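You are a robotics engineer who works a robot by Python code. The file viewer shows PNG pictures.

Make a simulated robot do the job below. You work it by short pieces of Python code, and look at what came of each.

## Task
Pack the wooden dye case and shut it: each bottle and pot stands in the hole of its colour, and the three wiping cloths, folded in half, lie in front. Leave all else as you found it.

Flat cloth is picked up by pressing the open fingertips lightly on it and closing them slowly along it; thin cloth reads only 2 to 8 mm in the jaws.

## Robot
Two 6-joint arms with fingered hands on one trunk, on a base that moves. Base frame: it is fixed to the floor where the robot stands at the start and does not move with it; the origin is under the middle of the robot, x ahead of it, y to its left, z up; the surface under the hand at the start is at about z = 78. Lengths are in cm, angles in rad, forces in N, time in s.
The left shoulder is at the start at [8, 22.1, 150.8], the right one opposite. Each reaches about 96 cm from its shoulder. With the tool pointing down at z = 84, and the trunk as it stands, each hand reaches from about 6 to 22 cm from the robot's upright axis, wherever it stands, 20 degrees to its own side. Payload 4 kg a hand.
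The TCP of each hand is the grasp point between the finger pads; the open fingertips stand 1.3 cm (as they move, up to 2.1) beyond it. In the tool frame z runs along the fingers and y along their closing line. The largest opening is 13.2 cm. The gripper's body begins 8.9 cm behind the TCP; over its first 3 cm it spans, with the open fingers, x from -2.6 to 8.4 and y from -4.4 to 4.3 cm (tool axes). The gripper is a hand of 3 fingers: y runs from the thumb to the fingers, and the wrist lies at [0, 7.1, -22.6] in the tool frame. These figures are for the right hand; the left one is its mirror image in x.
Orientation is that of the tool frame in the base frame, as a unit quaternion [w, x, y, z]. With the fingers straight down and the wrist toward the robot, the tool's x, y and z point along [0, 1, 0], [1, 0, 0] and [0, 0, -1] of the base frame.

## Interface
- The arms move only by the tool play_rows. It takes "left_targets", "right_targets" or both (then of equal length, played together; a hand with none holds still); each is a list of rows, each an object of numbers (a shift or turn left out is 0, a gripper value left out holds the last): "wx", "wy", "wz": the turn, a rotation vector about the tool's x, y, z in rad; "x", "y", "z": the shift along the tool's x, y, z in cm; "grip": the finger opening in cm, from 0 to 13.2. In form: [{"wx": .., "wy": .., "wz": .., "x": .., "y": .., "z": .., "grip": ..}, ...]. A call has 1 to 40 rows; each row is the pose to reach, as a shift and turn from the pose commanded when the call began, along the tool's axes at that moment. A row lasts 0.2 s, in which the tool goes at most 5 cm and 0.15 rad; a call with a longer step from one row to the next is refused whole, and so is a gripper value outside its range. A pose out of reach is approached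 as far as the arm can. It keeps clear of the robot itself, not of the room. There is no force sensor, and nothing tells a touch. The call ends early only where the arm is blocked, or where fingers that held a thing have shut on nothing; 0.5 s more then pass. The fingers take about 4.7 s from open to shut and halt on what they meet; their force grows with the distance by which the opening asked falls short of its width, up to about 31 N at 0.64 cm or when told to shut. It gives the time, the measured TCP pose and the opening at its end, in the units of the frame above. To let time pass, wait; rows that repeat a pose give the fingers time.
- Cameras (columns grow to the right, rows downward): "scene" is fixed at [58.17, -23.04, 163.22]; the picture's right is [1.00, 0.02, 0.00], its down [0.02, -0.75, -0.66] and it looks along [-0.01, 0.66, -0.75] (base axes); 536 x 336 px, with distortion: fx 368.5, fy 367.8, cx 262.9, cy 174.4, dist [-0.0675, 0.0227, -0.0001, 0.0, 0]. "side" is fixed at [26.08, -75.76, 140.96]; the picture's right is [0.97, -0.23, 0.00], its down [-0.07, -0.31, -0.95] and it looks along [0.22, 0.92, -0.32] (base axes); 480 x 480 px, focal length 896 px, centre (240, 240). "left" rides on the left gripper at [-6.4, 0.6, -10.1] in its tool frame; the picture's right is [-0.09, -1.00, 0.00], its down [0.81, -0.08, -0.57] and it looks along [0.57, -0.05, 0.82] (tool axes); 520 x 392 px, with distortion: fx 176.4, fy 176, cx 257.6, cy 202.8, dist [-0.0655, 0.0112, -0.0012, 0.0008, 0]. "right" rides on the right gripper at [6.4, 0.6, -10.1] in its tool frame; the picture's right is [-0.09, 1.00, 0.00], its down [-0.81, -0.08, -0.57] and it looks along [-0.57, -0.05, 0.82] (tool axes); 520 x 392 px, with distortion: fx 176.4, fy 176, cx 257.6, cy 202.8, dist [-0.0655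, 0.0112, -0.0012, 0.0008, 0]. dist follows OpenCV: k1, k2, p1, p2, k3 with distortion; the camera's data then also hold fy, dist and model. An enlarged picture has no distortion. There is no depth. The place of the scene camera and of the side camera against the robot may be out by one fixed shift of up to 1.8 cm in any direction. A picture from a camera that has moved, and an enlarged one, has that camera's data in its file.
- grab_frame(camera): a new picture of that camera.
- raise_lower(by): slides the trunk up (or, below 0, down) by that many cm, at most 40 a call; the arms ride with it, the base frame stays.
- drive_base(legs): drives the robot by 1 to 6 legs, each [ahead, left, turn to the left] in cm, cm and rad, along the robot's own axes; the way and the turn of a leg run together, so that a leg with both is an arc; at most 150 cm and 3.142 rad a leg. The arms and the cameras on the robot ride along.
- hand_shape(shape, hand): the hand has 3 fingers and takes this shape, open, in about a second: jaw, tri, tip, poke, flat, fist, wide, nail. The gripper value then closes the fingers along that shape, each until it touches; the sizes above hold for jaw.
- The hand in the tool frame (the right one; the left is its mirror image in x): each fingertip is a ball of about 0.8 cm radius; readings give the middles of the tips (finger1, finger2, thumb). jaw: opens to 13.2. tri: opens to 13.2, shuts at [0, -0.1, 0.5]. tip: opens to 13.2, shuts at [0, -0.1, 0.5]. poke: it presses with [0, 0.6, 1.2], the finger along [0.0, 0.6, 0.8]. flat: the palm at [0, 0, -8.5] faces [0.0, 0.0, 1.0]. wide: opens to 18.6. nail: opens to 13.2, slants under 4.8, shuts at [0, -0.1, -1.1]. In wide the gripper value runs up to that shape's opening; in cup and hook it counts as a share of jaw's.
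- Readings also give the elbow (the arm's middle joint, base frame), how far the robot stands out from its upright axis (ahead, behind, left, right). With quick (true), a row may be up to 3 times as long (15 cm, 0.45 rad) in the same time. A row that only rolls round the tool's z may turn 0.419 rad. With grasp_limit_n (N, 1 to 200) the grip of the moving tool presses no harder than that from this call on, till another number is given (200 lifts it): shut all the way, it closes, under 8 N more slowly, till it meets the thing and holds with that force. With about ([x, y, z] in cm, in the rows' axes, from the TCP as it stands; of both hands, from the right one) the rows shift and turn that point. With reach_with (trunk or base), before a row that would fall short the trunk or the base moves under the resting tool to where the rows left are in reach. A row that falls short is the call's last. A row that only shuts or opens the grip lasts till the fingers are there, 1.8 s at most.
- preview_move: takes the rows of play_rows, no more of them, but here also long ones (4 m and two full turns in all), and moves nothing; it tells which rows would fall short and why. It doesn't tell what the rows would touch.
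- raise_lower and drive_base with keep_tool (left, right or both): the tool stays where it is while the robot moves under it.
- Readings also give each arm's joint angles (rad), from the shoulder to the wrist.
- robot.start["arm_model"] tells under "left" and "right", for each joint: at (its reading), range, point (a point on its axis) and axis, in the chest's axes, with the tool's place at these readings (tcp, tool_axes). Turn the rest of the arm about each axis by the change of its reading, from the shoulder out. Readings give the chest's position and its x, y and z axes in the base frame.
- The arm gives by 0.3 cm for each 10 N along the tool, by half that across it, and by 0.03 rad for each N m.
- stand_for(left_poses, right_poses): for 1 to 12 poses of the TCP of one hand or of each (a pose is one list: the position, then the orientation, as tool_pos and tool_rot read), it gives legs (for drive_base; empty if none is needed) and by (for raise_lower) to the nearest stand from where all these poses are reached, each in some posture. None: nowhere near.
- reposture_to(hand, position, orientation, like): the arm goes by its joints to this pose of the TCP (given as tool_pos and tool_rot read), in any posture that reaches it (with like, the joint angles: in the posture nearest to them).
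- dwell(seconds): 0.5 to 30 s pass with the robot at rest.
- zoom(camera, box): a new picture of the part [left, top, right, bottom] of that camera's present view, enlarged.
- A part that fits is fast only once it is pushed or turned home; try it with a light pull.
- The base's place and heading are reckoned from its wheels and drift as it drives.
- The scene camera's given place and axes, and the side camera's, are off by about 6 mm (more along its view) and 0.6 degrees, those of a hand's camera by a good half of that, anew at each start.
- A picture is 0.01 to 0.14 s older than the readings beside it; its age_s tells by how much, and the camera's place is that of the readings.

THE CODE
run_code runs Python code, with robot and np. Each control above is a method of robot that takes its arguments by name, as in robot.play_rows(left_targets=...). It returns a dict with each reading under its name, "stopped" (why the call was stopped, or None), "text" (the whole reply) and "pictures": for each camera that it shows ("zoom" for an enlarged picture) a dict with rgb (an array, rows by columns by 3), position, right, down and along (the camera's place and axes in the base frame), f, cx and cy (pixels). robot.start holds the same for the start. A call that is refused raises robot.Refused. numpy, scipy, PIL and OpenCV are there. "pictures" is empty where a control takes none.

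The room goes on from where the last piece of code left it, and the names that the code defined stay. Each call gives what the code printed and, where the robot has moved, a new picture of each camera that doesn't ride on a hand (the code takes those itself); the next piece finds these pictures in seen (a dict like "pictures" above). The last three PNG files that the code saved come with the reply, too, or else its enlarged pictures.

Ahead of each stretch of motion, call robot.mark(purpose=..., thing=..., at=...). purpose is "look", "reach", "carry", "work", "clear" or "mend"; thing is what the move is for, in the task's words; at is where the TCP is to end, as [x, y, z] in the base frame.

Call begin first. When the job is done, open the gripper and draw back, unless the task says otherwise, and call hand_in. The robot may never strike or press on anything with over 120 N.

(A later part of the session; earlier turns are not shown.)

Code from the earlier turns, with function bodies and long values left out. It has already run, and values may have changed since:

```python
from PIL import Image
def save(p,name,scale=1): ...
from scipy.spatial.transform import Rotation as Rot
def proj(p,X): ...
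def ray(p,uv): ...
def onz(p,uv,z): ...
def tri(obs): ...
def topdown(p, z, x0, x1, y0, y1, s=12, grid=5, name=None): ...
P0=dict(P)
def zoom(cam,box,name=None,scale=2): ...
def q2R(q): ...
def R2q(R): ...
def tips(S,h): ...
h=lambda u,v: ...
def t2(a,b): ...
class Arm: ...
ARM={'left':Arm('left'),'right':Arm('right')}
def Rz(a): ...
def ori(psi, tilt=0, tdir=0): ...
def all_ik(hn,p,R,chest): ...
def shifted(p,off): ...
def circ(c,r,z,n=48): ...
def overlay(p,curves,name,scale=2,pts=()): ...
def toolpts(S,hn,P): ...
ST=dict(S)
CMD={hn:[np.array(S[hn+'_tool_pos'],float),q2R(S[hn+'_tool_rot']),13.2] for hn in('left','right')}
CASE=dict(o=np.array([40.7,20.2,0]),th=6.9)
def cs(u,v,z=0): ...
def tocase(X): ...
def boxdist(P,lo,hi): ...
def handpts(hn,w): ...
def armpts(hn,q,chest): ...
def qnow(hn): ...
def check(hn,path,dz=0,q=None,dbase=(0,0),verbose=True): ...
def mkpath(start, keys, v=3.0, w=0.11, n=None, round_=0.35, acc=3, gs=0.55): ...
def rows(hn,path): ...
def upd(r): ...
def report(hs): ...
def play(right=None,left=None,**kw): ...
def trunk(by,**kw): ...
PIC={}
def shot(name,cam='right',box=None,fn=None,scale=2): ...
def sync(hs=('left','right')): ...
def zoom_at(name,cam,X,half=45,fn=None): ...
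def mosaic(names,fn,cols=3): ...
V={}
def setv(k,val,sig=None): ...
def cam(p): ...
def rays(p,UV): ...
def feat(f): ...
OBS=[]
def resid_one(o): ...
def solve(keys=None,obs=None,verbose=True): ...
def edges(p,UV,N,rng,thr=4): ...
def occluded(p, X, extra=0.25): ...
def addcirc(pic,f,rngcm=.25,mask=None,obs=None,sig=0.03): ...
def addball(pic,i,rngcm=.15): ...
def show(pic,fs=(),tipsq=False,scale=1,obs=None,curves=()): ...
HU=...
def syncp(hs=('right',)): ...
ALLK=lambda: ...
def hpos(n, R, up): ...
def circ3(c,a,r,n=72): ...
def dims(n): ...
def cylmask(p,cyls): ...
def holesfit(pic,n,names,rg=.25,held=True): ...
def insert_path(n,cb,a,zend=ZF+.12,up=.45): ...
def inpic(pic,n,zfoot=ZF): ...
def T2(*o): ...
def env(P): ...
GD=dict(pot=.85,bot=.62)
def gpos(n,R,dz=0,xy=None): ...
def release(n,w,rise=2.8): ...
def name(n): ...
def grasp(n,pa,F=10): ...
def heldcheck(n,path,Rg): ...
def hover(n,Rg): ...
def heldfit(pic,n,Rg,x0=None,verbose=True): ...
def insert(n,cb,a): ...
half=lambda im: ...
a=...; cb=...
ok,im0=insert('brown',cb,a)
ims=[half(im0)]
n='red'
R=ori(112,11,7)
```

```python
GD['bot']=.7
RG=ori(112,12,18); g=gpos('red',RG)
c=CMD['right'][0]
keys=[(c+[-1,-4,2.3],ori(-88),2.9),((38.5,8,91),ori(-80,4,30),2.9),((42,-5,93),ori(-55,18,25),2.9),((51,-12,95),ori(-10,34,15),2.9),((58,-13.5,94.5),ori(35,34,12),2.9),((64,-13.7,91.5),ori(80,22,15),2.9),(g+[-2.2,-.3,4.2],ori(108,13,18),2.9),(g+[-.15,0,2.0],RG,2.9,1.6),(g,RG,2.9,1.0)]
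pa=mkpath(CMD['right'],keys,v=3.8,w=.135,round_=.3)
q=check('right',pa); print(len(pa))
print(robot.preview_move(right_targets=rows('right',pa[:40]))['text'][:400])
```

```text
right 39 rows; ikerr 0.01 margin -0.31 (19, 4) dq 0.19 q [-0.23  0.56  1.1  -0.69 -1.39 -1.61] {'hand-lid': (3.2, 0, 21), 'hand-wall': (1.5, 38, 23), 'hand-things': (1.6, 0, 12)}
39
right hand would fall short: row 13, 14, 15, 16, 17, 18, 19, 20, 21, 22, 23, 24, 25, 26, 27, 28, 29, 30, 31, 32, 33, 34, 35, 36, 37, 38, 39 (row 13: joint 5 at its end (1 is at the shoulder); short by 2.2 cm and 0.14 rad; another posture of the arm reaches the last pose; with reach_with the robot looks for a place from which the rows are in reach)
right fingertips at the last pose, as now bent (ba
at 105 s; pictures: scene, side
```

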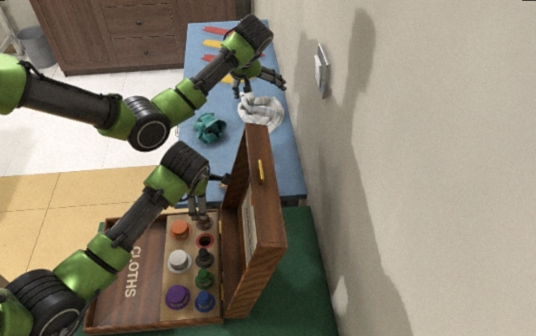

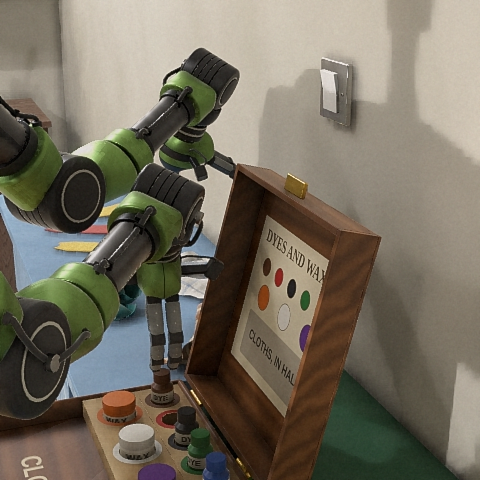

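```python
def chestp(dz=0): return np.array(ST['chest position'])+[0.35,0.15,dz-0.25]
def jkeys(hn,qa,qb,m,g,bump=np.zeros(6),dz=0):
    out=[]
    for s in np.linspace(0,1,m+1)[1:]:
        p,R,_,_=ARM[hn].fk(qa+(qb-qa)*s+bump*np.sin(np.pi*s)); out.append((p+chestp(dz),R,g))
    return out
A=ARM['right']
ka=((38.5,7,91),ori(-84,4,30),2.9); kb=(g+[-4.5,-.5,5.5],ori(104,16,18),2.9)
qa,_=A.ik(np.array(ka[0])-chestp(),ka[1],qnow('right')); qb,_=A.ik(kb[0]-chestp(),kb[1],[-.23,.56,1.1,-.69,-1.39,-1.6]); print(qa,qb)
jk=jkeys('right',qa,qb,10,2.9,bump=np.array([.3,-.02,0,0,-.2,0]))
for k in jk: print(k[0],k[1][:,2])
keys=[(c+[-1,-4,2.3],ori(-88),2.9),ka]+jk+[(g+[-.15,0,2.0],RG,2.9,1.6),(g,RG,2.9,1.0)]
pa=mkpath(CMD['right'],keys,v=3.8,w=.135,round_=.25)
q=check('right',pa); print(len(pa))
print(robot.preview_move(right_targets=rows('right',pa[:40]))['text'][:400])
```

```text
[-0.62  0.03  2.07  0.59 -1.63  2.24] [-0.24  0.42  1.48 -0.68 -1.61 -1.6 ]
[46.79  0.55 90.03] [ 0.29 -0.1  -0.95]
[53.33 -6.05 89.96] [ 0.47 -0.2  -0.86]
[ 58.23 -11.78  90.3 ] [ 0.6  -0.24 -0.76]
[ 61.85 -15.99  90.67] [ 0.69 -0.22 -0.69]
[ 64.52 -18.37  90.87] [ 0.75 -0.15 -0.65]
[ 66.41 -18.97  90.8 ] [ 0.76 -0.03 -0.65]
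[ 67.52 -18.13  90.47] [ 0.71  0.09 -0.7 ]
[ 67.85 -16.52  89.99] [ 0.6   0.18 -0.78]
[ 67.51 -14.94  89.61] [ 0.44  0.19 -0.88]
[ 66.83 -14.13  89.75] [ 0.26  0.09 -0.96]
right 43 rows; ikerr 0.01 margin 0.18 (19, 4) dq 0.17 q [-0.23  0.56  1.1  -0.69 -1.39 -1.61] {'hand-lid': (2.6, 10, 21), 'hand-wall': (1.5, 42, 23), 'hand-things': (1.6, 0, 12)}
43
right hand would fall short: row 35 (row 35: joint 5 at its end (1 is at the shoulder); short by 0.4 cm and 5.445 rad; another posture of the arm reaches the last pose; with reach_with the robot looks for a place from which the rows are in reach)
right fingertips at the last pose, as now bent (base frame): [[69.4, -12.0, 84.9], [71.6, -11.2, 85.4], [72.1, -15.8, 85.3]]
at 105 s; pictures: scene, side
```

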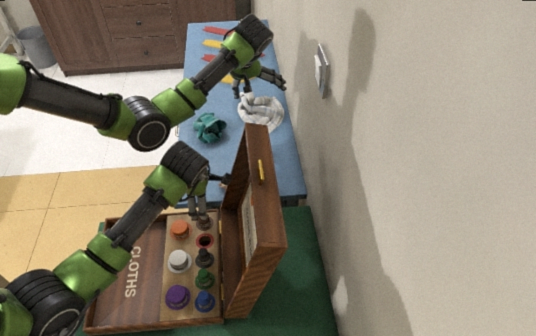

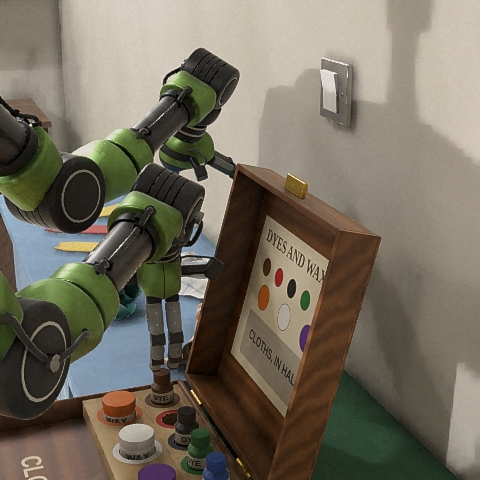

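```python
def rows(hn,path):
    p0,R0_,g0=CMD[hn]; o=[]; prev=np.zeros(3)
    for p,R,g in path:
        s=R0_.T@(p-p0); r=Rot.from_matrix(R0_.T@R).as_rotvec(); nr=np.linalg.norm(r)
        if nr>1.5:
            r2=r*(1-2*np.pi/nr)
            if np.linalg.norm(r2-prev)<np.linalg.norm(r-prev): r=r2
        prev=r
        o.append(dict(x=float(s[0]),y=float(s[1]),z=float(s[2]),wx=float(r[0]),wy=float(r[1]),wz=float(r[2]),grip=float(np.clip(g,0,13.2))))
    return o
keys=[(c+[-1,-4,2.3],ori(-88),2.9),ka]+jk+[(g+[-.1,0,2.1],RG,2.9,1.8)]
pa=mkpath(CMD['right'],keys,v=3.9,w=.135,round_=.25,n=40)
check('right',pa)
print(max(np.linalg.norm(Rot.from_matrix(pa[i][1].T@pa[i+1][1]).as_rotvec()) for i in range(39)),max(np.linalg.norm(pa[i][0]-pa[i+1][0]) for i in range(39)))
t=robot.preview_move(right_targets=rows('right',pa))['text']; print(t[:300])
if t.startswith('every'):
    robot.mark(purpose='reach',thing=name('red'),at=g.round(1).tolist())
    play(right=pa)
    zoom_at('pre_red','right',np.r_[V['red'],82],70); shot('pre_red_w')
    mosaic([show('pre_red',[('top','red'),('bot','red')],True),show('pre_red_w')],'a.png',2)
```

```text
right 40 rows; ikerr 0.01 margin 0.18 (19, 4) dq 0.17 q [-0.23  0.56  1.17 -0.68 -1.43 -1.65] {'hand-lid': (2.7, 9, 21), 'hand-wall': (1.6, 39, 23), 'hand-things': (1.6, 0, 12)}
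0.13381757187190754 3.8658409651884615
every row is in reach
right fingertips at the last pose, as now bent (base frame): [[69.5, -12.0, 85.6], [71.7, -11.1, 86.1], [72.2, -15.8, 86.0]]
right pos [ 71.3  -13.7   86.33] err [ 0.07 -0.07 -0.02] rot err(deg) [0.1  0.22 0.05] grip 3.02 q [-0.23  0.56  1.17 -0.68 -1.44 -1.65] chest z 136.74 t 113.7
at 114 s; pictures: scene, side, a.png
```

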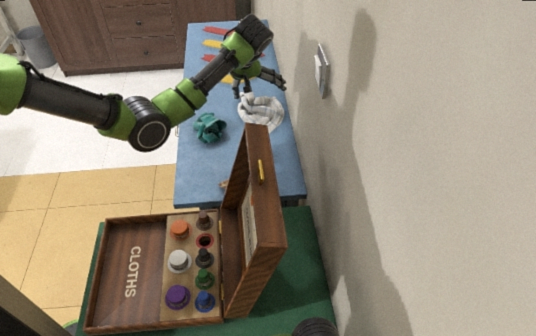

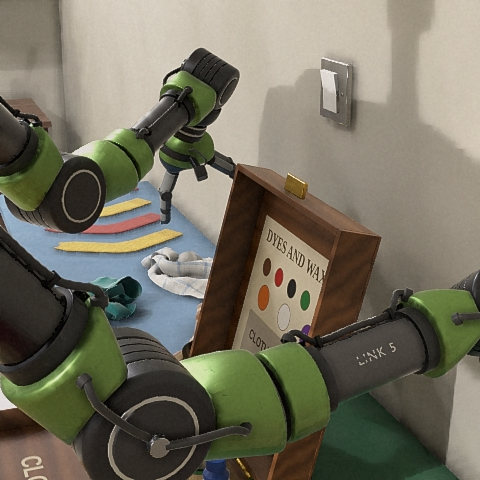

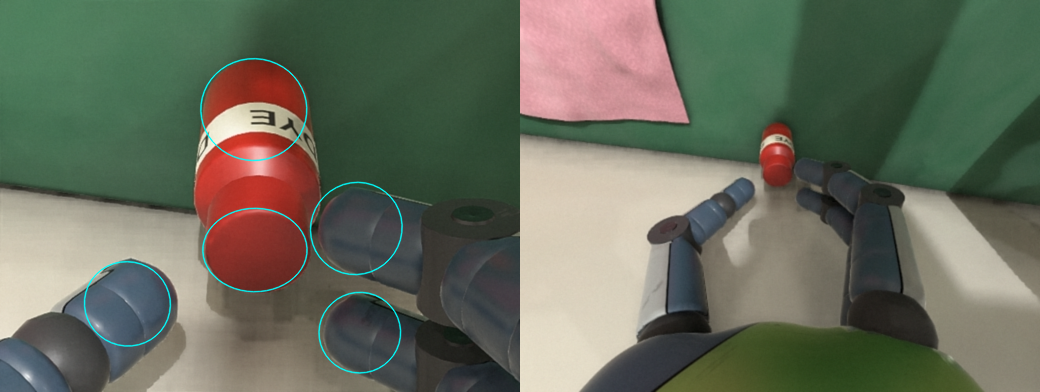

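```python
n='red'
for k in('top','bot'): addcirc('pre_red',(k,n),.15)
solve(['red'],[o for o in OBS if o['pic']=='pre_red'])
g=gpos(n,RG)-np.array([.05,-.05,0])
pa=mkpath(CMD['right'],[(g,RG,2.9)],v=1.0,acc=1)
ims=[half(grasp(n,pa))]
RH=Rz(70)@RG; hv=hpos(n,RH,0.8)
pa=mkpath(CMD['right'],[(g+[-.4,0,2.0],RG,0,1.4),((62,-11,90.5),Rz(20)@RG,0),((47,-4,92.8),Rz(50)@RG,0),((38.5,6,93.2),Rz(64)@RG,0),((37.5,20,93.2),RH,0),(hv+[-.4,-.2,3.8],RH,0,2.5),(hv,RH,0,1.2)],v=3.6,round_=.25)
check('right',pa); heldcheck(n,pa,RG)
mosaic(ims,'a.png',1)
```

```text
cost 0.4 n 64
  red [ 71.38 -13.42] +- [0.02 0.02];
right pos [ 71.32 -13.54  84.26] err [ 0.04 -0.04  0.01] rot err(deg) [0.1  0.22 0.05] grip 1.56 q [-0.24  0.56  1.1  -0.68 -1.39 -1.61] chest z 136.74 t 116.7
[[1.17, 1.45, 0.51], [-1.2, 1.48, 0.49], [-0.02, -1.61, 0.34]]
right 26 rows; ikerr 0.01 margin 0.36 (13, 2) dq 0.16 q [-1.04  0.33  1.57 -0.5  -1.36 -2.09] {'hand-wall': (1.6, 0, 23), 'hand-things': (3.1, 25, 0)}
  held {'lid': (3.0, 25), 'wall': (2.3, 1), 'case': (0.8, 25), 'things': (1.5, 19)}
at 117 s; pictures: scene, side, a.png
```

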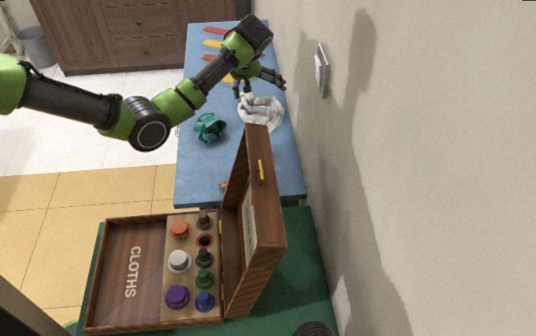

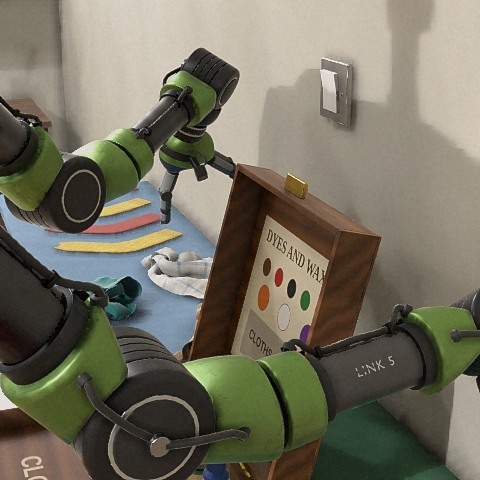

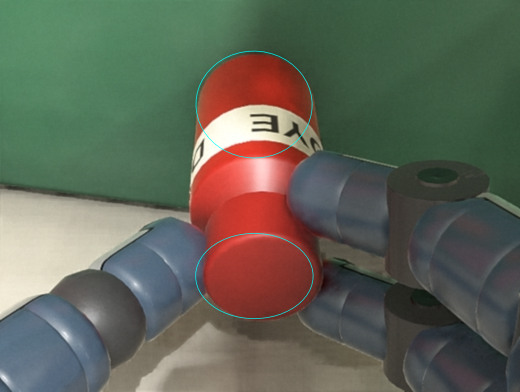

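```python
robot.mark(purpose='carry',thing=name(n),at=(hv-[0,0,3.1]).round(1).tolist())
play(right=pa); cb,a,im=hover(n,RG); Image.fromarray(im).save('b.png')
```

```text
right pos [40.5  25.41 87.94] err [ 0.03 -0.1   0.01] rot err(deg) [-0.22  0.37  0.16] grip 1.58 q [-1.03  0.33  1.57 -0.49 -1.35 -2.1 ] chest z 136.74 t 122.3
pose corr [ 0.05  0.02  0.    0.02 -0.04 -0.11]
held red shift [-0.01  0.11 -0.07] tilt deg [ 2.05 -2.93] foot [40.54 25.77 81.98] axis [ 0.03  0.05 -1.  ] foot-hole [0.18 0.17]
at 122 s; pictures: scene, side, b.png
```

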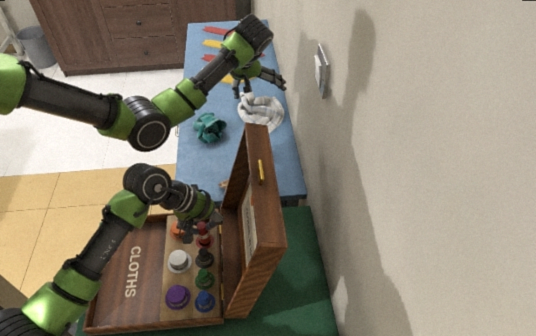

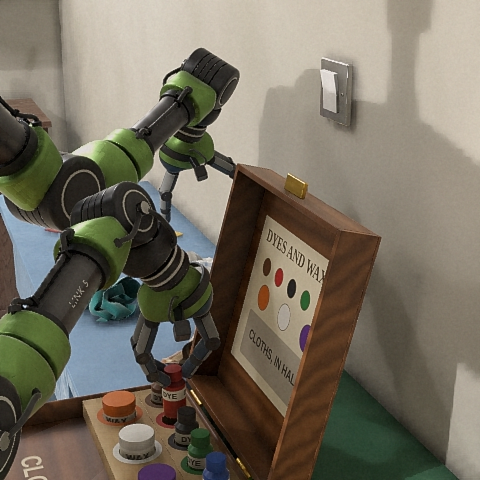

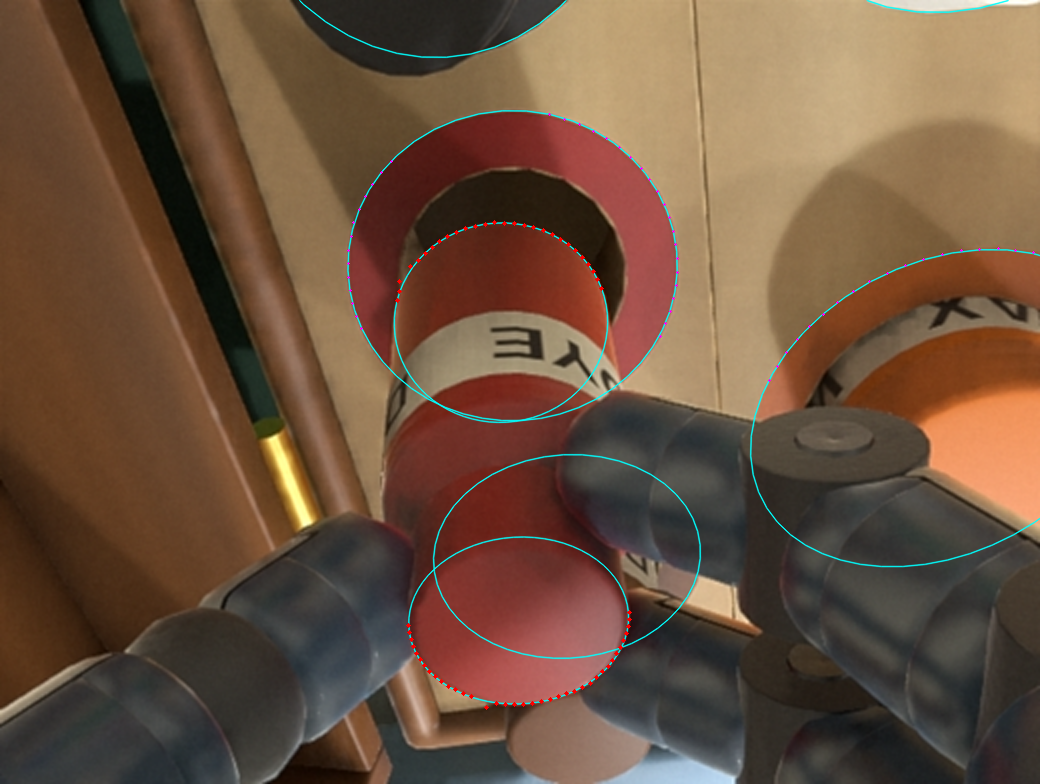

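```python
zoom_at('sd_red','side',np.r_[V['h_red'],84],40); zoom_at('sc_red','scene',np.r_[V['h_red'],84],45)
cv=[circ3(cb,a,1.5),circ3(cb-a*6.39,a,1.12)]
Image.fromarray(show('sd_red',[('ring',k) for k in HU],scale=2,curves=cv)).save('a.png')
Image.fromarray(show('sc_red',[('ring',k) for k in HU],scale=2,curves=cv)).save('b.png')
```

```text
at 122 s; pictures: a.png, b.png
```

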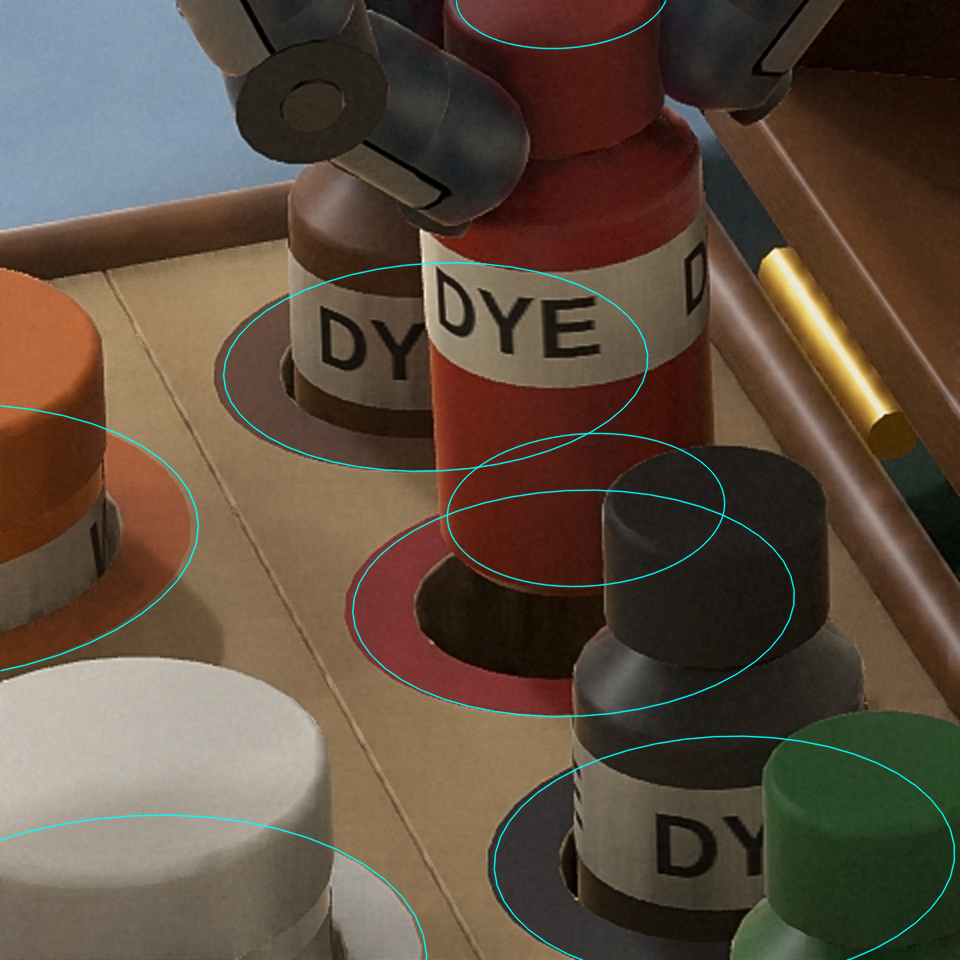

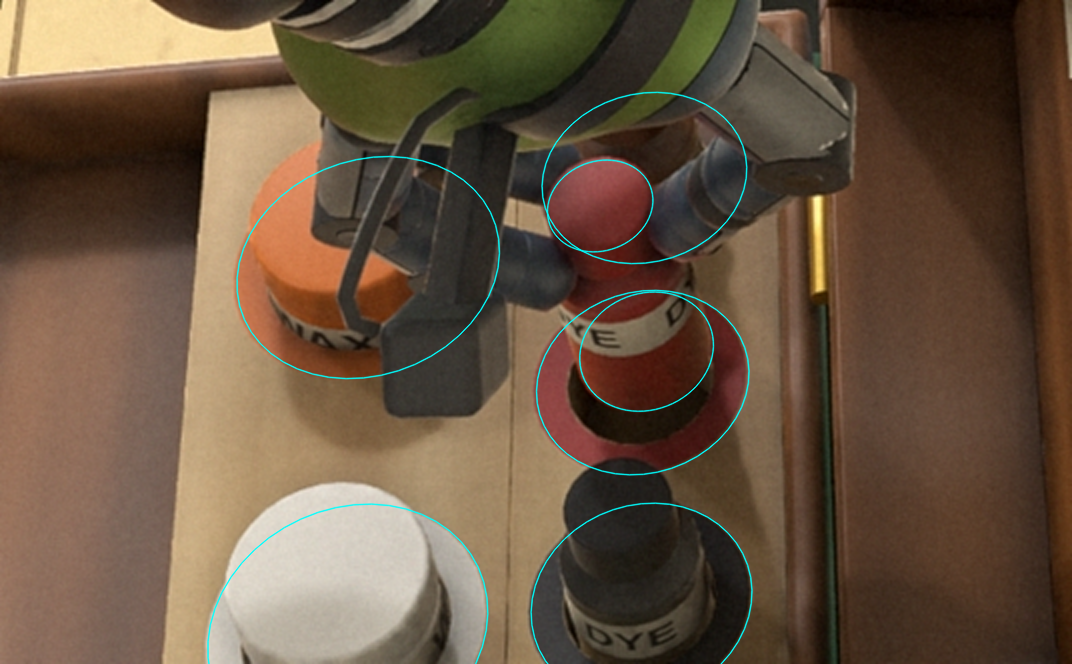

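```python
ok,im0=insert('red',cb+[0,.03,-.07],a); ims=[half(im0)]
if ok: ims.append(half(release('red',2.8,3.2)))
mosaic(ims,'a.png',2)
shot('L1','left',fn='b.png'); shot('R1','right',fn='c.png')
```

```text
right pos [40.49 25.54 84.82] err [ 0.04 -0.06  0.08] rot err(deg) [ 0.04 -0.03  0.1 ] grip 1.58 q [-1.04  0.35  1.46 -0.5  -1.32 -2.08] chest z 136.75 t 124.4
seat check 0.1 z lag 0.08
right pos [40.44 25.5  87.91] err [-0.01 -0.1  -0.03] rot err(deg) [ 0.04 -0.04  0.19] grip 2.86 q [-1.04  0.36  1.54 -0.5  -1.39 -2.12] chest z 136.74 t 126.5
at 126 s; pictures: scene, side, a.png, b.png, c.png
```

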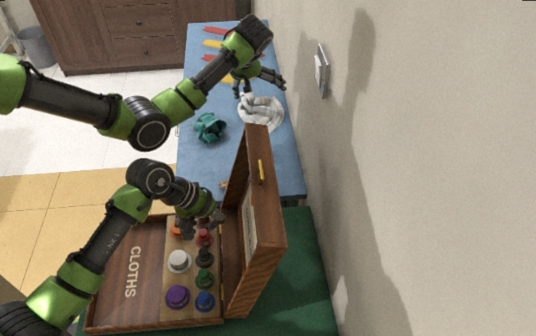

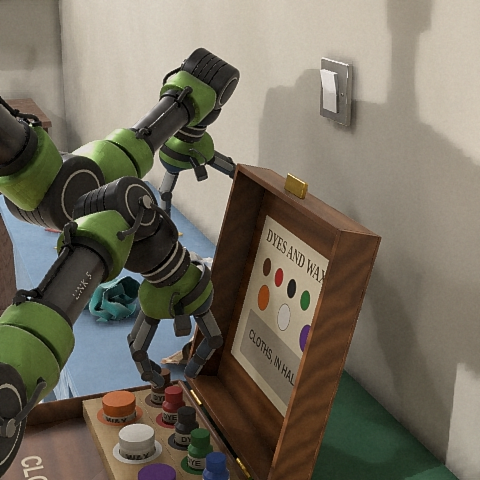

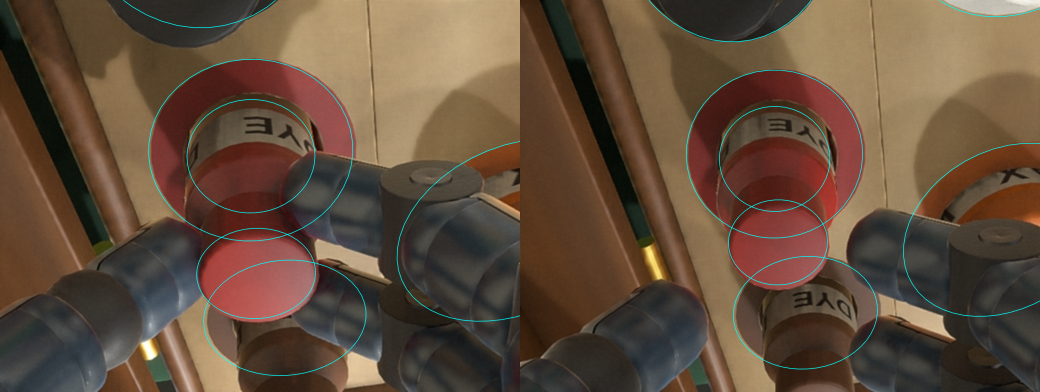

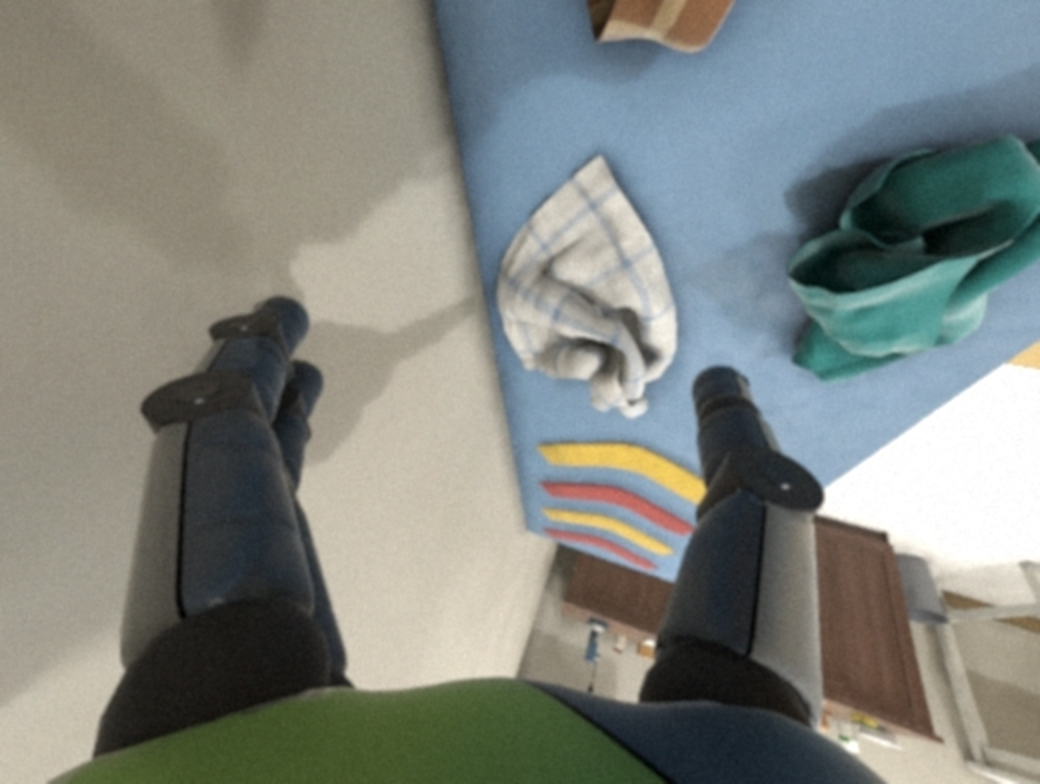

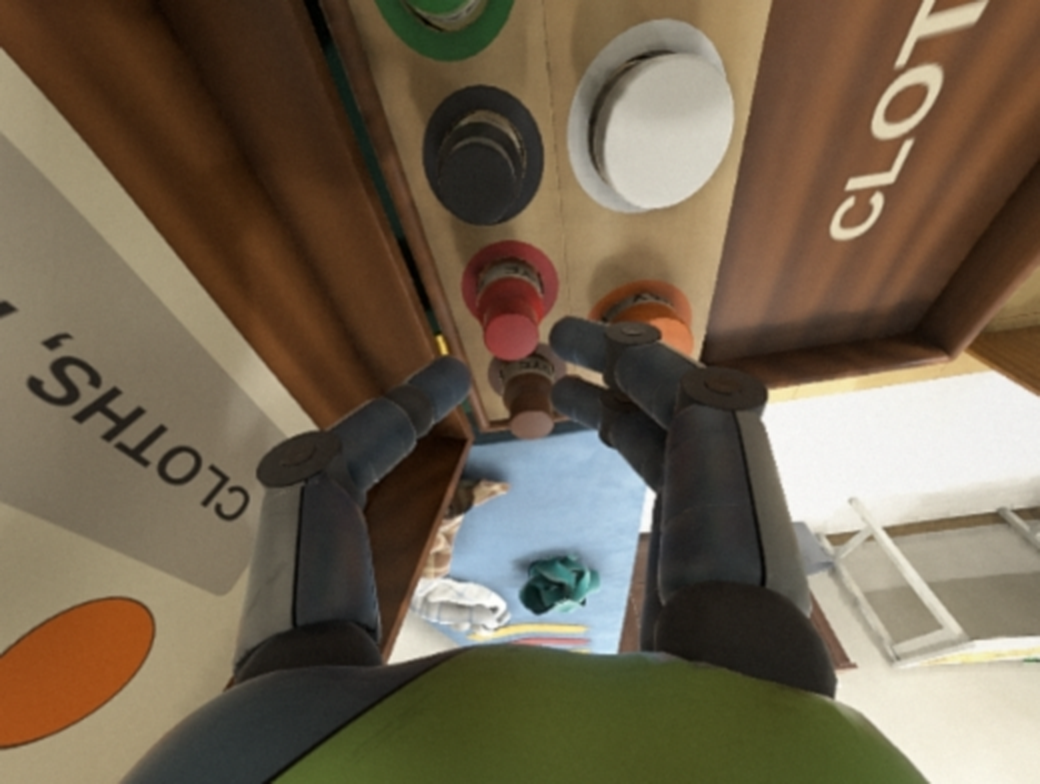

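```python
ims=[topdown(cam(k),0,-170,90,-200,130,s=2.2,grid=20) for k in('s0','p1','black_wide','R1')]
mosaic(ims,'a.png',2)
save(PIC['black_wide'],'b.png',2)
print(ST['robot x, y, heading'],ST['stands out'],tocase([0,0,0]))
```

```text
[-0.17, -0.04, 0.001] [62.0, 29.0, 71.0, 32.0] [-43.15 -15.03   0.  ]
at 126 s; pictures: a.png, b.png
```

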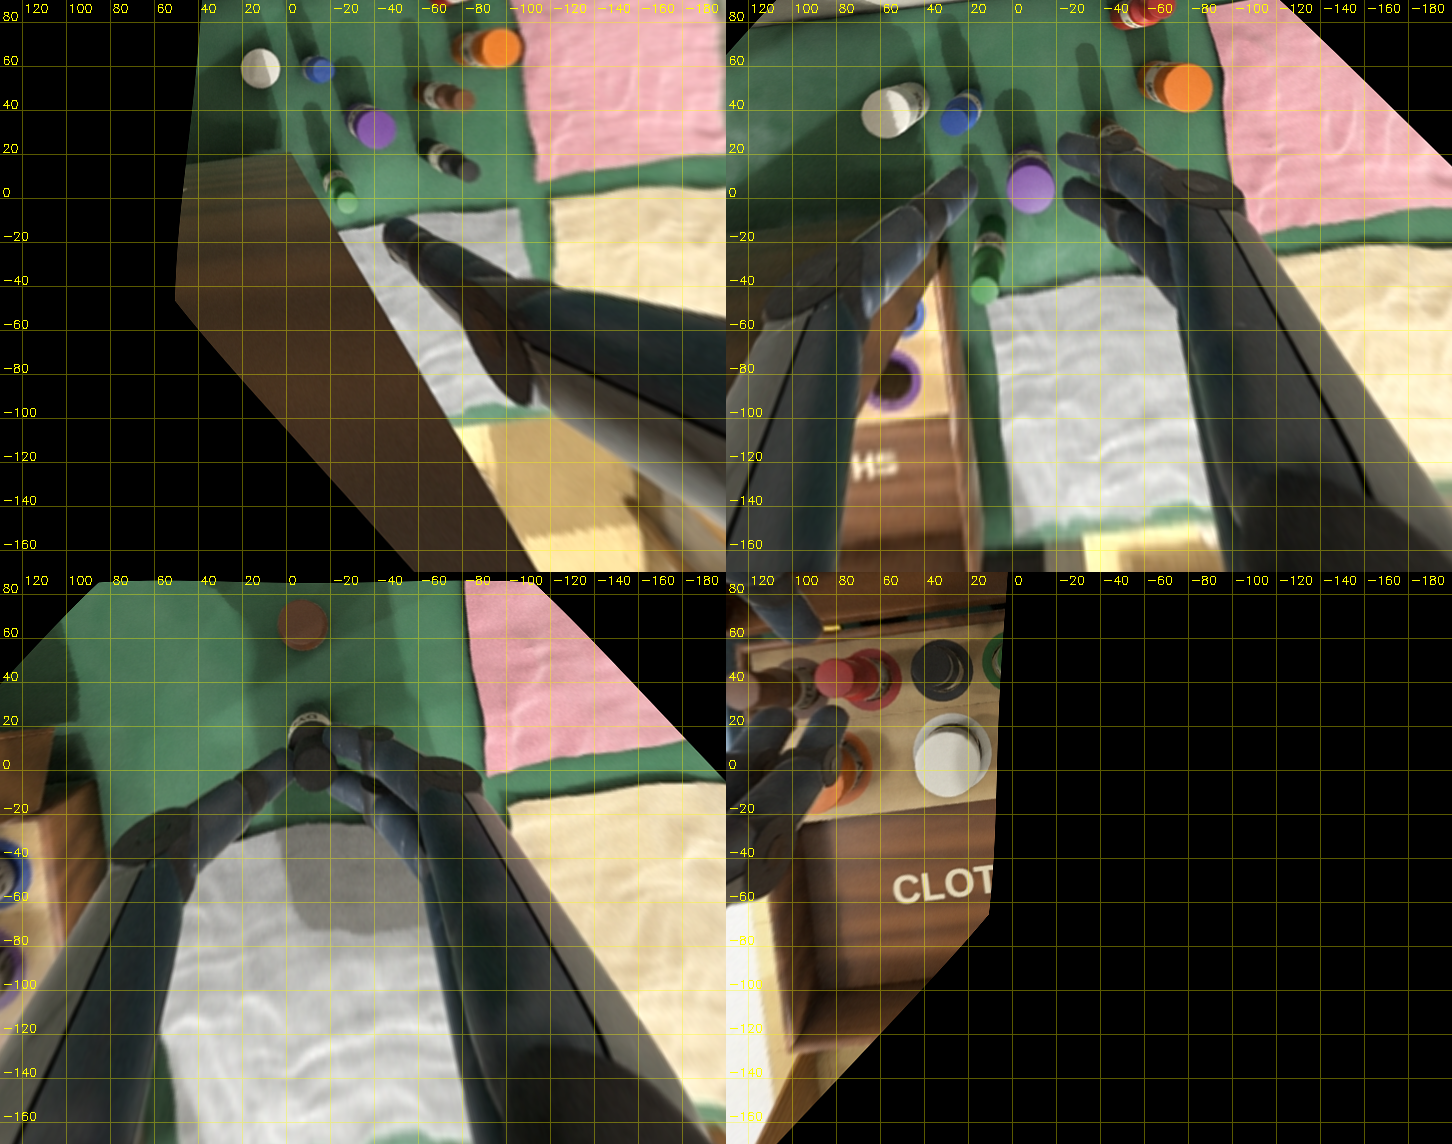

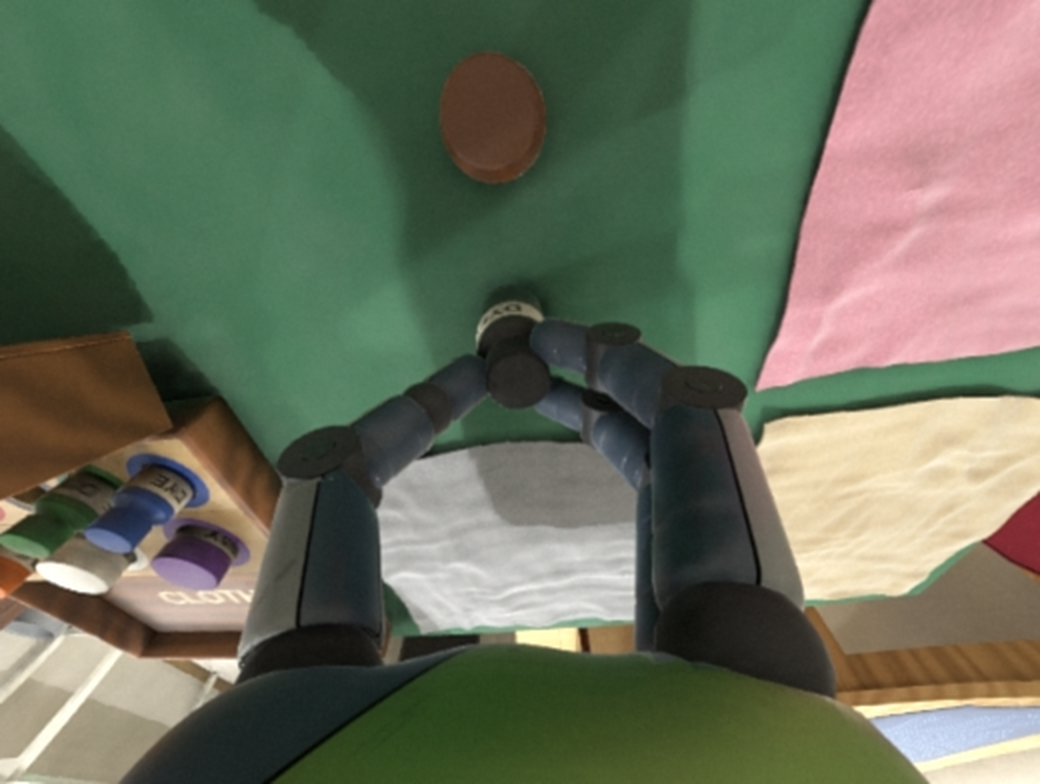

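```python
p=cam('s0')
for uv in[(93,521),(193,557),(210,590)]: print('leg',onz(p,h(*uv),0))
for uv in[(0,640),(170,628),(219,660),(92,642)]: print('top',onz(p,h(*uv),75),onz(p,h(*uv),90))
for uv in[(370,602),(437,597),(435,660)]: print('red thing',onz(p,h(*uv),0))
p=cam('R1')
for uv in[(853,498),(1000,512)]: print('rack',onz(p,h(*uv),0))
def topcase(p,z,u0,u1,v0,v1,s=12,grid=5,name=None):
    q=dict(p); Rc=Rz(CASE['th']); q['position']=tocase(p['position'])
    for k in('right','down','along'): q[k]=p[k]@Rc
    return topdown(q,z,u0,u1,v0,v1,s,grid,name)
ims=[topcase(cam(k),78.25,-33,33,-78,-10,s=11) for k in('s0','p1','black_wide','brown_wide')]
mosaic(ims,'a.png',2)
```

```text
leg [-182.57 -123.83    0.  ]
leg [-144.38 -159.49    0.  ]
leg [-158.87 -197.89    0.  ]
top [-85.65 -80.01  75.  ] [-20.26 -40.86  90.  ]
top [-30.06 -74.05  75.  ] [ 10.87 -37.53  90.  ]
top [-30.   -94.48  75.  ] [ 10.91 -48.97  90.  ]
top [-60.81 -82.83  75.  ] [ -6.34 -42.45  90.  ]
red thing [ -52.68 -215.13    0.  ]
red thing [  -6.61 -210.46    0.  ]
red thing [ -33.45 -318.27    0.  ]
rack [-154.04  205.46    0.  ]
rack [-287.16  243.47    0.  ]
at 126 s; pictures: a.png
```

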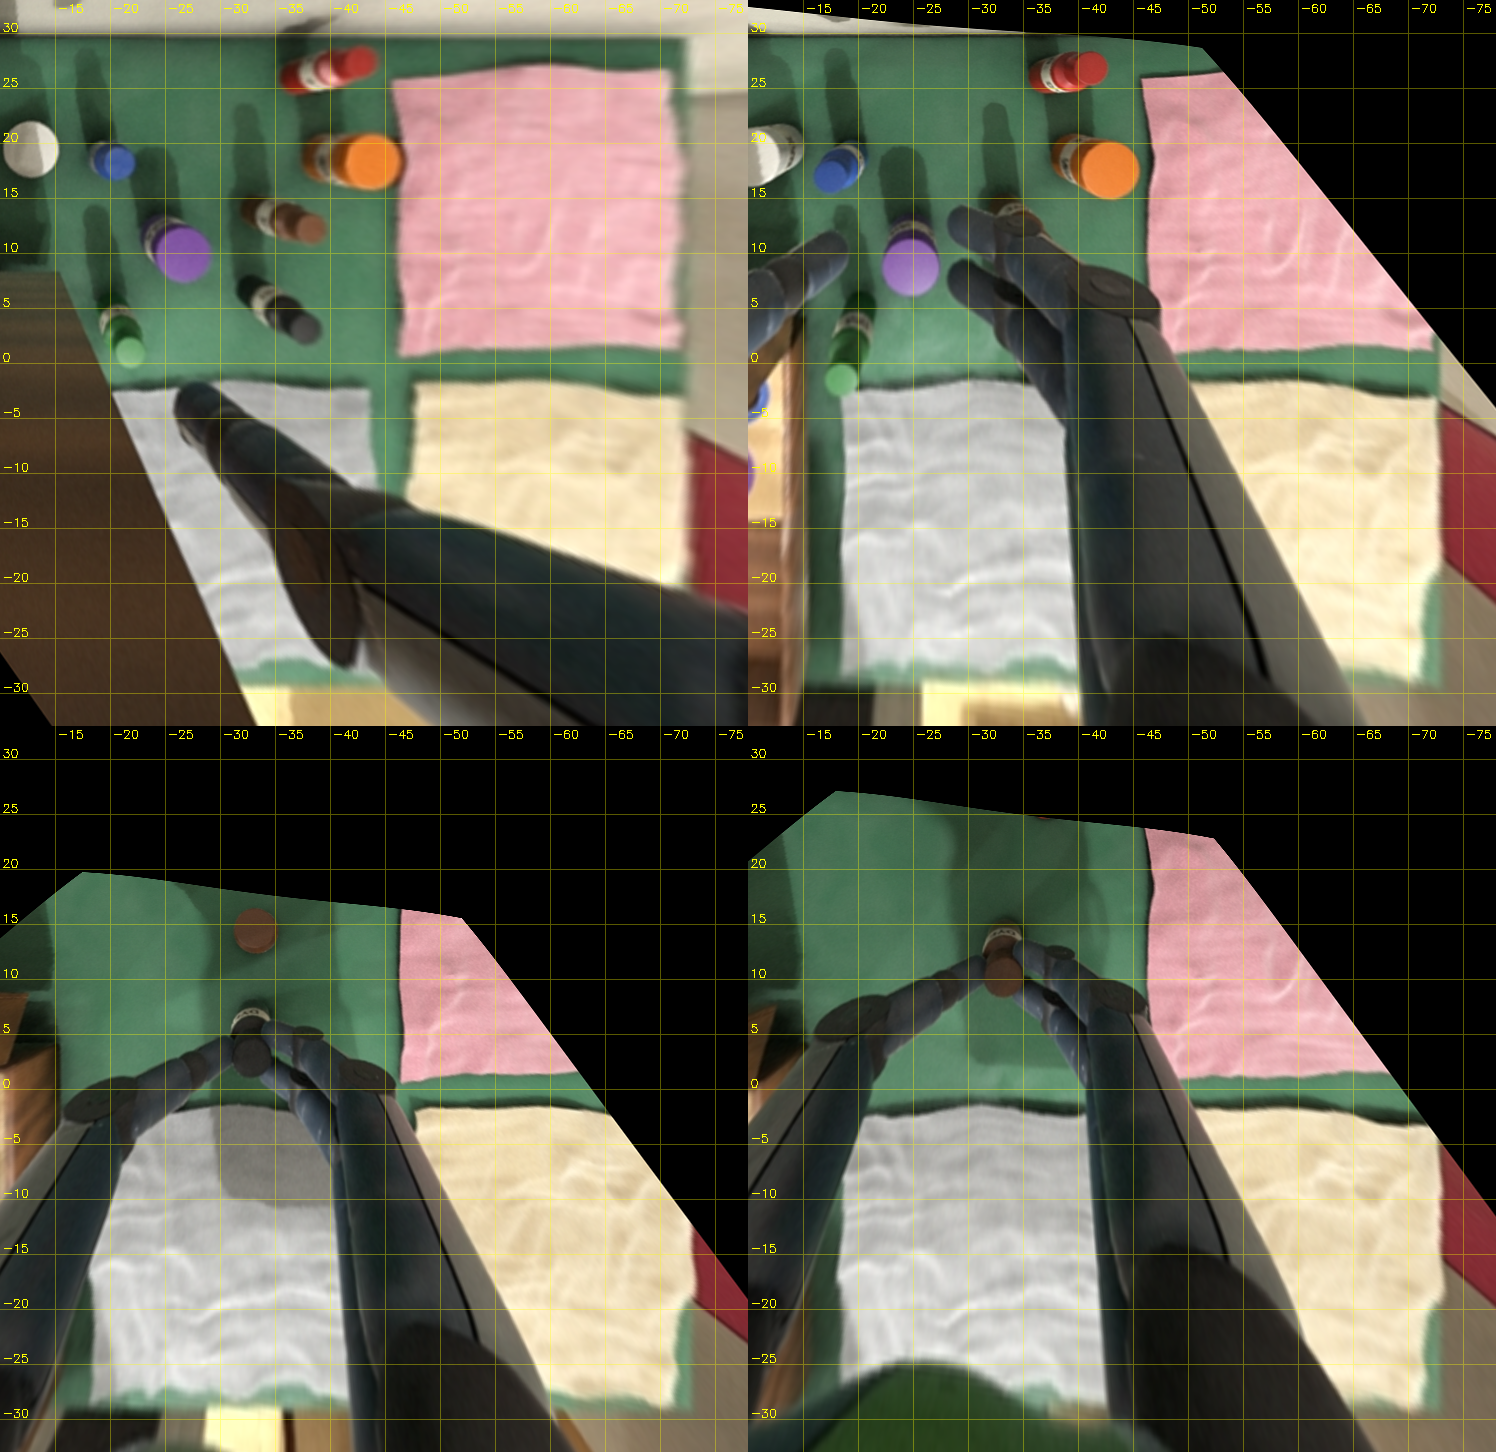

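```python
print('green rag',tri([(cam(dict(P0['scene'],cam='scene')),(209,118)),(cam(dict(P0['side'],cam='side')),(110,279))]))
def base_now(): return np.array(ST['robot x, y, heading'],float)
def chest_of(base=None,dz=0):
    b=base_now() if base is None else np.array(base,float); Rb=Rz(np.degrees(b[2]))
    return np.array([b[0],b[1],ST['chest position'][2]+dz-.1])+Rb@np.array([.8,.35,0]),Rb
def check(hn,path,dz=0,q=None,base=None,verbose=True):
    ch,Rb=chest_of(base,dz); q=qnow(hn) if q is None else np.array(q,float); worst={}; mm=9; me=0; dq=0
    for i,(p,R,w) in enumerate(path):
        q2,e=ARM[hn].ik((p-ch)@Rb,Rb.T@R,q)
        if i: dq=max(dq,np.abs(q2-q).max())
        q=q2; me=max(me,e); m=ARM[hn].margin(q)
        if m.min()<mm: mm=m.min(); mi=(i,int(m.argmin()))
        H=handpts(hn,w); H[:,:3]=p+H[:,:3]@R.T; A=armpts(hn,q,np.zeros(3)); A[:,:3]=A[:,:3]@Rb.T+ch
        for nm,Q in(('hand',H),('arm',A)):
            for k,d in env(Q[:,:3]).items():
                d=d-Q[:,3]; key=nm+'-'+k
                if key not in worst or d.min()<worst[key][0]: worst[key]=(round(float(d.min()),1),i,int(d.argmin()))
    if verbose: print(hn,len(path),'rows; ikerr %.2f margin %.2f'%(me,mm),mi,'dq %.2f'%dq,'q',q,{k:v for k,v in worst.items() if v[0]<5})
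    return q
IGN=[]
def stance(u,v): return np.r_[cs(u,v)[:2],np.radians(CASE['th'])]
def hori(hn,yaw=168,tilt=0):
    return ori(CASE['th']+(yaw if hn=='right' else -yaw),tilt,CASE['th'])
for ub in(-59,-55):
  for nm,u,v,z,tl in(('grey',-14.9,-31,79.4,0),('grey up',-14.9,-31,95,0),('pink',13.8,-58.6,79.4,0),('pink up',13.8,-58.6,94,0),('bay',-12,0,93,0),('bay end',-21,0,81,25)):
    for hn,s in(('right',-1),('left',1)):
        print(ub,nm,end=' '); check(hn,[(cs(u,v+s*10.3,z),hori(hn,168,tl),0 if 'bay' in nm else 4.5)],q=[-.3,.3,1.5,-.4,-1.3,-2.4],base=stance(ub,v))
```

```text
green rag (array([36.43, 71.45, 83.44]), array([0.23, 0.23]))
-59 grey right 1 rows; ikerr 0.00 margin 0.54 (0, 5) dq 0.00 q [-0.43 -0.17  1.93 -0.42 -1.2  -2.47] {}
-59 grey left 1 rows; ikerr 0.00 margin 0.54 (0, 5) dq 0.00 q [-0.44 -0.17  1.93 -0.42 -1.21 -2.46] {'hand-case': (4.0, 0, 14)}
-59 grey up right 1 rows; ikerr 0.00 margin 0.29 (0, 2) dq 0.00 q [-0.43 -0.03  2.28 -0.39 -1.65 -2.66] {}
-59 grey up left 1 rows; ikerr 0.00 margin 0.29 (0, 2) dq 0.00 q [-0.43 -0.03  2.27 -0.39 -1.65 -2.65] {}
-59 pink right 1 rows; ikerr 0.00 margin 0.44 (0, 5) dq 0.00 q [-0.22  0.63  0.85 -0.36 -0.87 -2.56] {}
-59 pink left 1 rows; ikerr 0.00 margin 0.45 (0, 5) dq 0.00 q [-0.23  0.64  0.84 -0.36 -0.86 -2.55] {}
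-59 pink up right 1 rows; ikerr 0.00 margin 0.29 (0, 5) dq 0.00 q [-0.22  0.64  1.26 -0.29 -1.27 -2.71] {}
-59 pink up left 1 rows; ikerr 0.00 margin 0.29 (0, 5) dq 0.00 q [-0.23  0.64  1.26 -0.29 -1.27 -2.71] {}
-59 bay right 1 rows; ikerr 0.00 margin 0.34 (0, 5) dq 0.00 q [-0.39  0.01  2.17 -0.37 -1.57 -2.66] {}
-59 bay left 1 rows; ikerr 0.01 margin 0.35 (0, 5) dq 0.00 q [-0.4   0.01  2.16 -0.37 -1.57 -2.65] {}
-59 bay end right 1 rows; ikerr 0.00 margin 0.48 (0, 2) dq 0.00 q [-0.76 -0.52  2.09 -1.02 -0.99 -1.8 ] {'hand-case': (0.8, 0, 2)}
-59 bay end left 1 rows; ikerr 0.00 margin 0.48 (0, 2) dq 0.00 q [-0.77 -0.51  2.09 -1.03 -0.99 -1.79] {'hand-case': (0.8, 0, 8)}
-55 grey right 1 rows; ikerr 0.00 margin 0.55 (0, 2) dq 0.00 q [-0.49 -0.27  2.02 -0.45 -1.22 -2.41] {}
-55 grey left 1 rows; ikerr 0.00 margin 0.55 (0, 2) dq 0.00 q [-0.5  -0.27  2.02 -0.46 -1.22 -2.4 ] {'hand-case': (4.0, 0, 14)}
-55 grey up right 1 rows; ikerr 0.00 margin 0.19 (0, 2) dq 0.00 q [-0.49 -0.13  2.37 -0.43 -1.67 -2.62] {}
-55 grey up left 1 rows; ikerr 0.00 margin 0.19 (0, 2) dq 0.00 q [-0.49 -0.12  2.37 -0.43 -1.67 -2.61] {}
-55 pink right 1 rows; ikerr 0.00 margin 0.42 (0, 5) dq 0.00 q [-0.24  0.48  1.1  -0.35 -0.97 -2.58] {}
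-55 pink left 1 rows; ikerr 0.00 margin 0.42 (0, 5) dq 0.00 q [-0.25  0.49  1.09 -0.35 -0.96 -2.58] {}
-55 pink up right 1 rows; ikerr 0.00 margin 0.28 (0, 5) dq 0.00 q [-0.24  0.53  1.45 -0.29 -1.35 -2.72] {}
-55 pink up left 1 rows; ikerr 0.00 margin 0.29 (0, 5) dq 0.00 q [-0.24  0.53  1.45 -0.29 -1.35 -2.72] {}
-55 bay right 1 rows; ikerr 0.00 margin 0.30 (0, 2) dq 0.00 q [-0.44 -0.09  2.27 -0.4  -1.59 -2.62] {}
-55 bay left 1 rows; ikerr 0.00 margin 0.30 (0, 2) dq 0.00 q [-0.45 -0.09  2.27 -0.4  -1.6  -2.61] {}
-55 bay end right 1 rows; ikerr 0.00 margin 0.44 (0, 2) dq 0.00 q [-0.93 -0.59  2.13 -1.09 -1.12 -1.67] {'hand-case': (0.8, 0, 2)}
-55 bay end left 1 rows; ikerr 0.00 margin 0.44 (0, 2) dq 0.00 q [-0.94 -0.58  2.12 -1.09 -1.13 -1.67] {'hand-case': (0.8, 0, 8)}
at 126 s; pictures: none, as the robot has not moved
```

```python
def drive_to(t):
    b=base_now(); dth=t[2]-b[2]; d=np.r_[t[:2]-b[:2],0]@Rz(np.degrees(b[2]+dth/2)); d=d/np.sinc(dth/2/np.pi)
    r=robot.drive_base(legs=[[float(d[0]),float(d[1]),float(dth)]]); upd(r); b2=base_now(); D=Rz(np.degrees(b2[2]-b[2]))
    for hn in CMD:
        CMD[hn][0]=D@(CMD[hn][0]-[b[0],b[1],0])+[b2[0],b2[1],0]; CMD[hn][1]=D@CMD[hn][1]
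    print('base',b2,'wanted',t,'stopped',r['stopped']); report(['left','right']); return r
robot.mark(purpose='reach',thing='grey wiping cloth',at=cs(-14.9,-41.4,79.5).round(1).tolist())
r=drive_to(stance(-60,-31.1))
shot('R2','right',fn='a.png'); shot('L2','left',fn='b.png')
```

```text
base [-14.59 -17.53   0.13] wanted [-14.79 -17.99   0.12] stopped None
left pos [29.67 57.28 97.05] err [-0.1  -0.13 -0.06] rot err(deg) [ 0.02 -0.11 -0.02] grip 13.2 q [ 0.71  0.65  1.35 -0.53 -2.   -0.81] chest z 136.74 t 129.0
right pos [22.44 12.81 87.89] err [-0.02 -0.24 -0.05] rot err(deg) [-0.13  0.09  0.25] grip 2.88 q [-1.04  0.36  1.53 -0.49 -1.4  -2.12] chest z 136.74 t 129.0
at 129 s; pictures: scene, side, a.png, b.png
```

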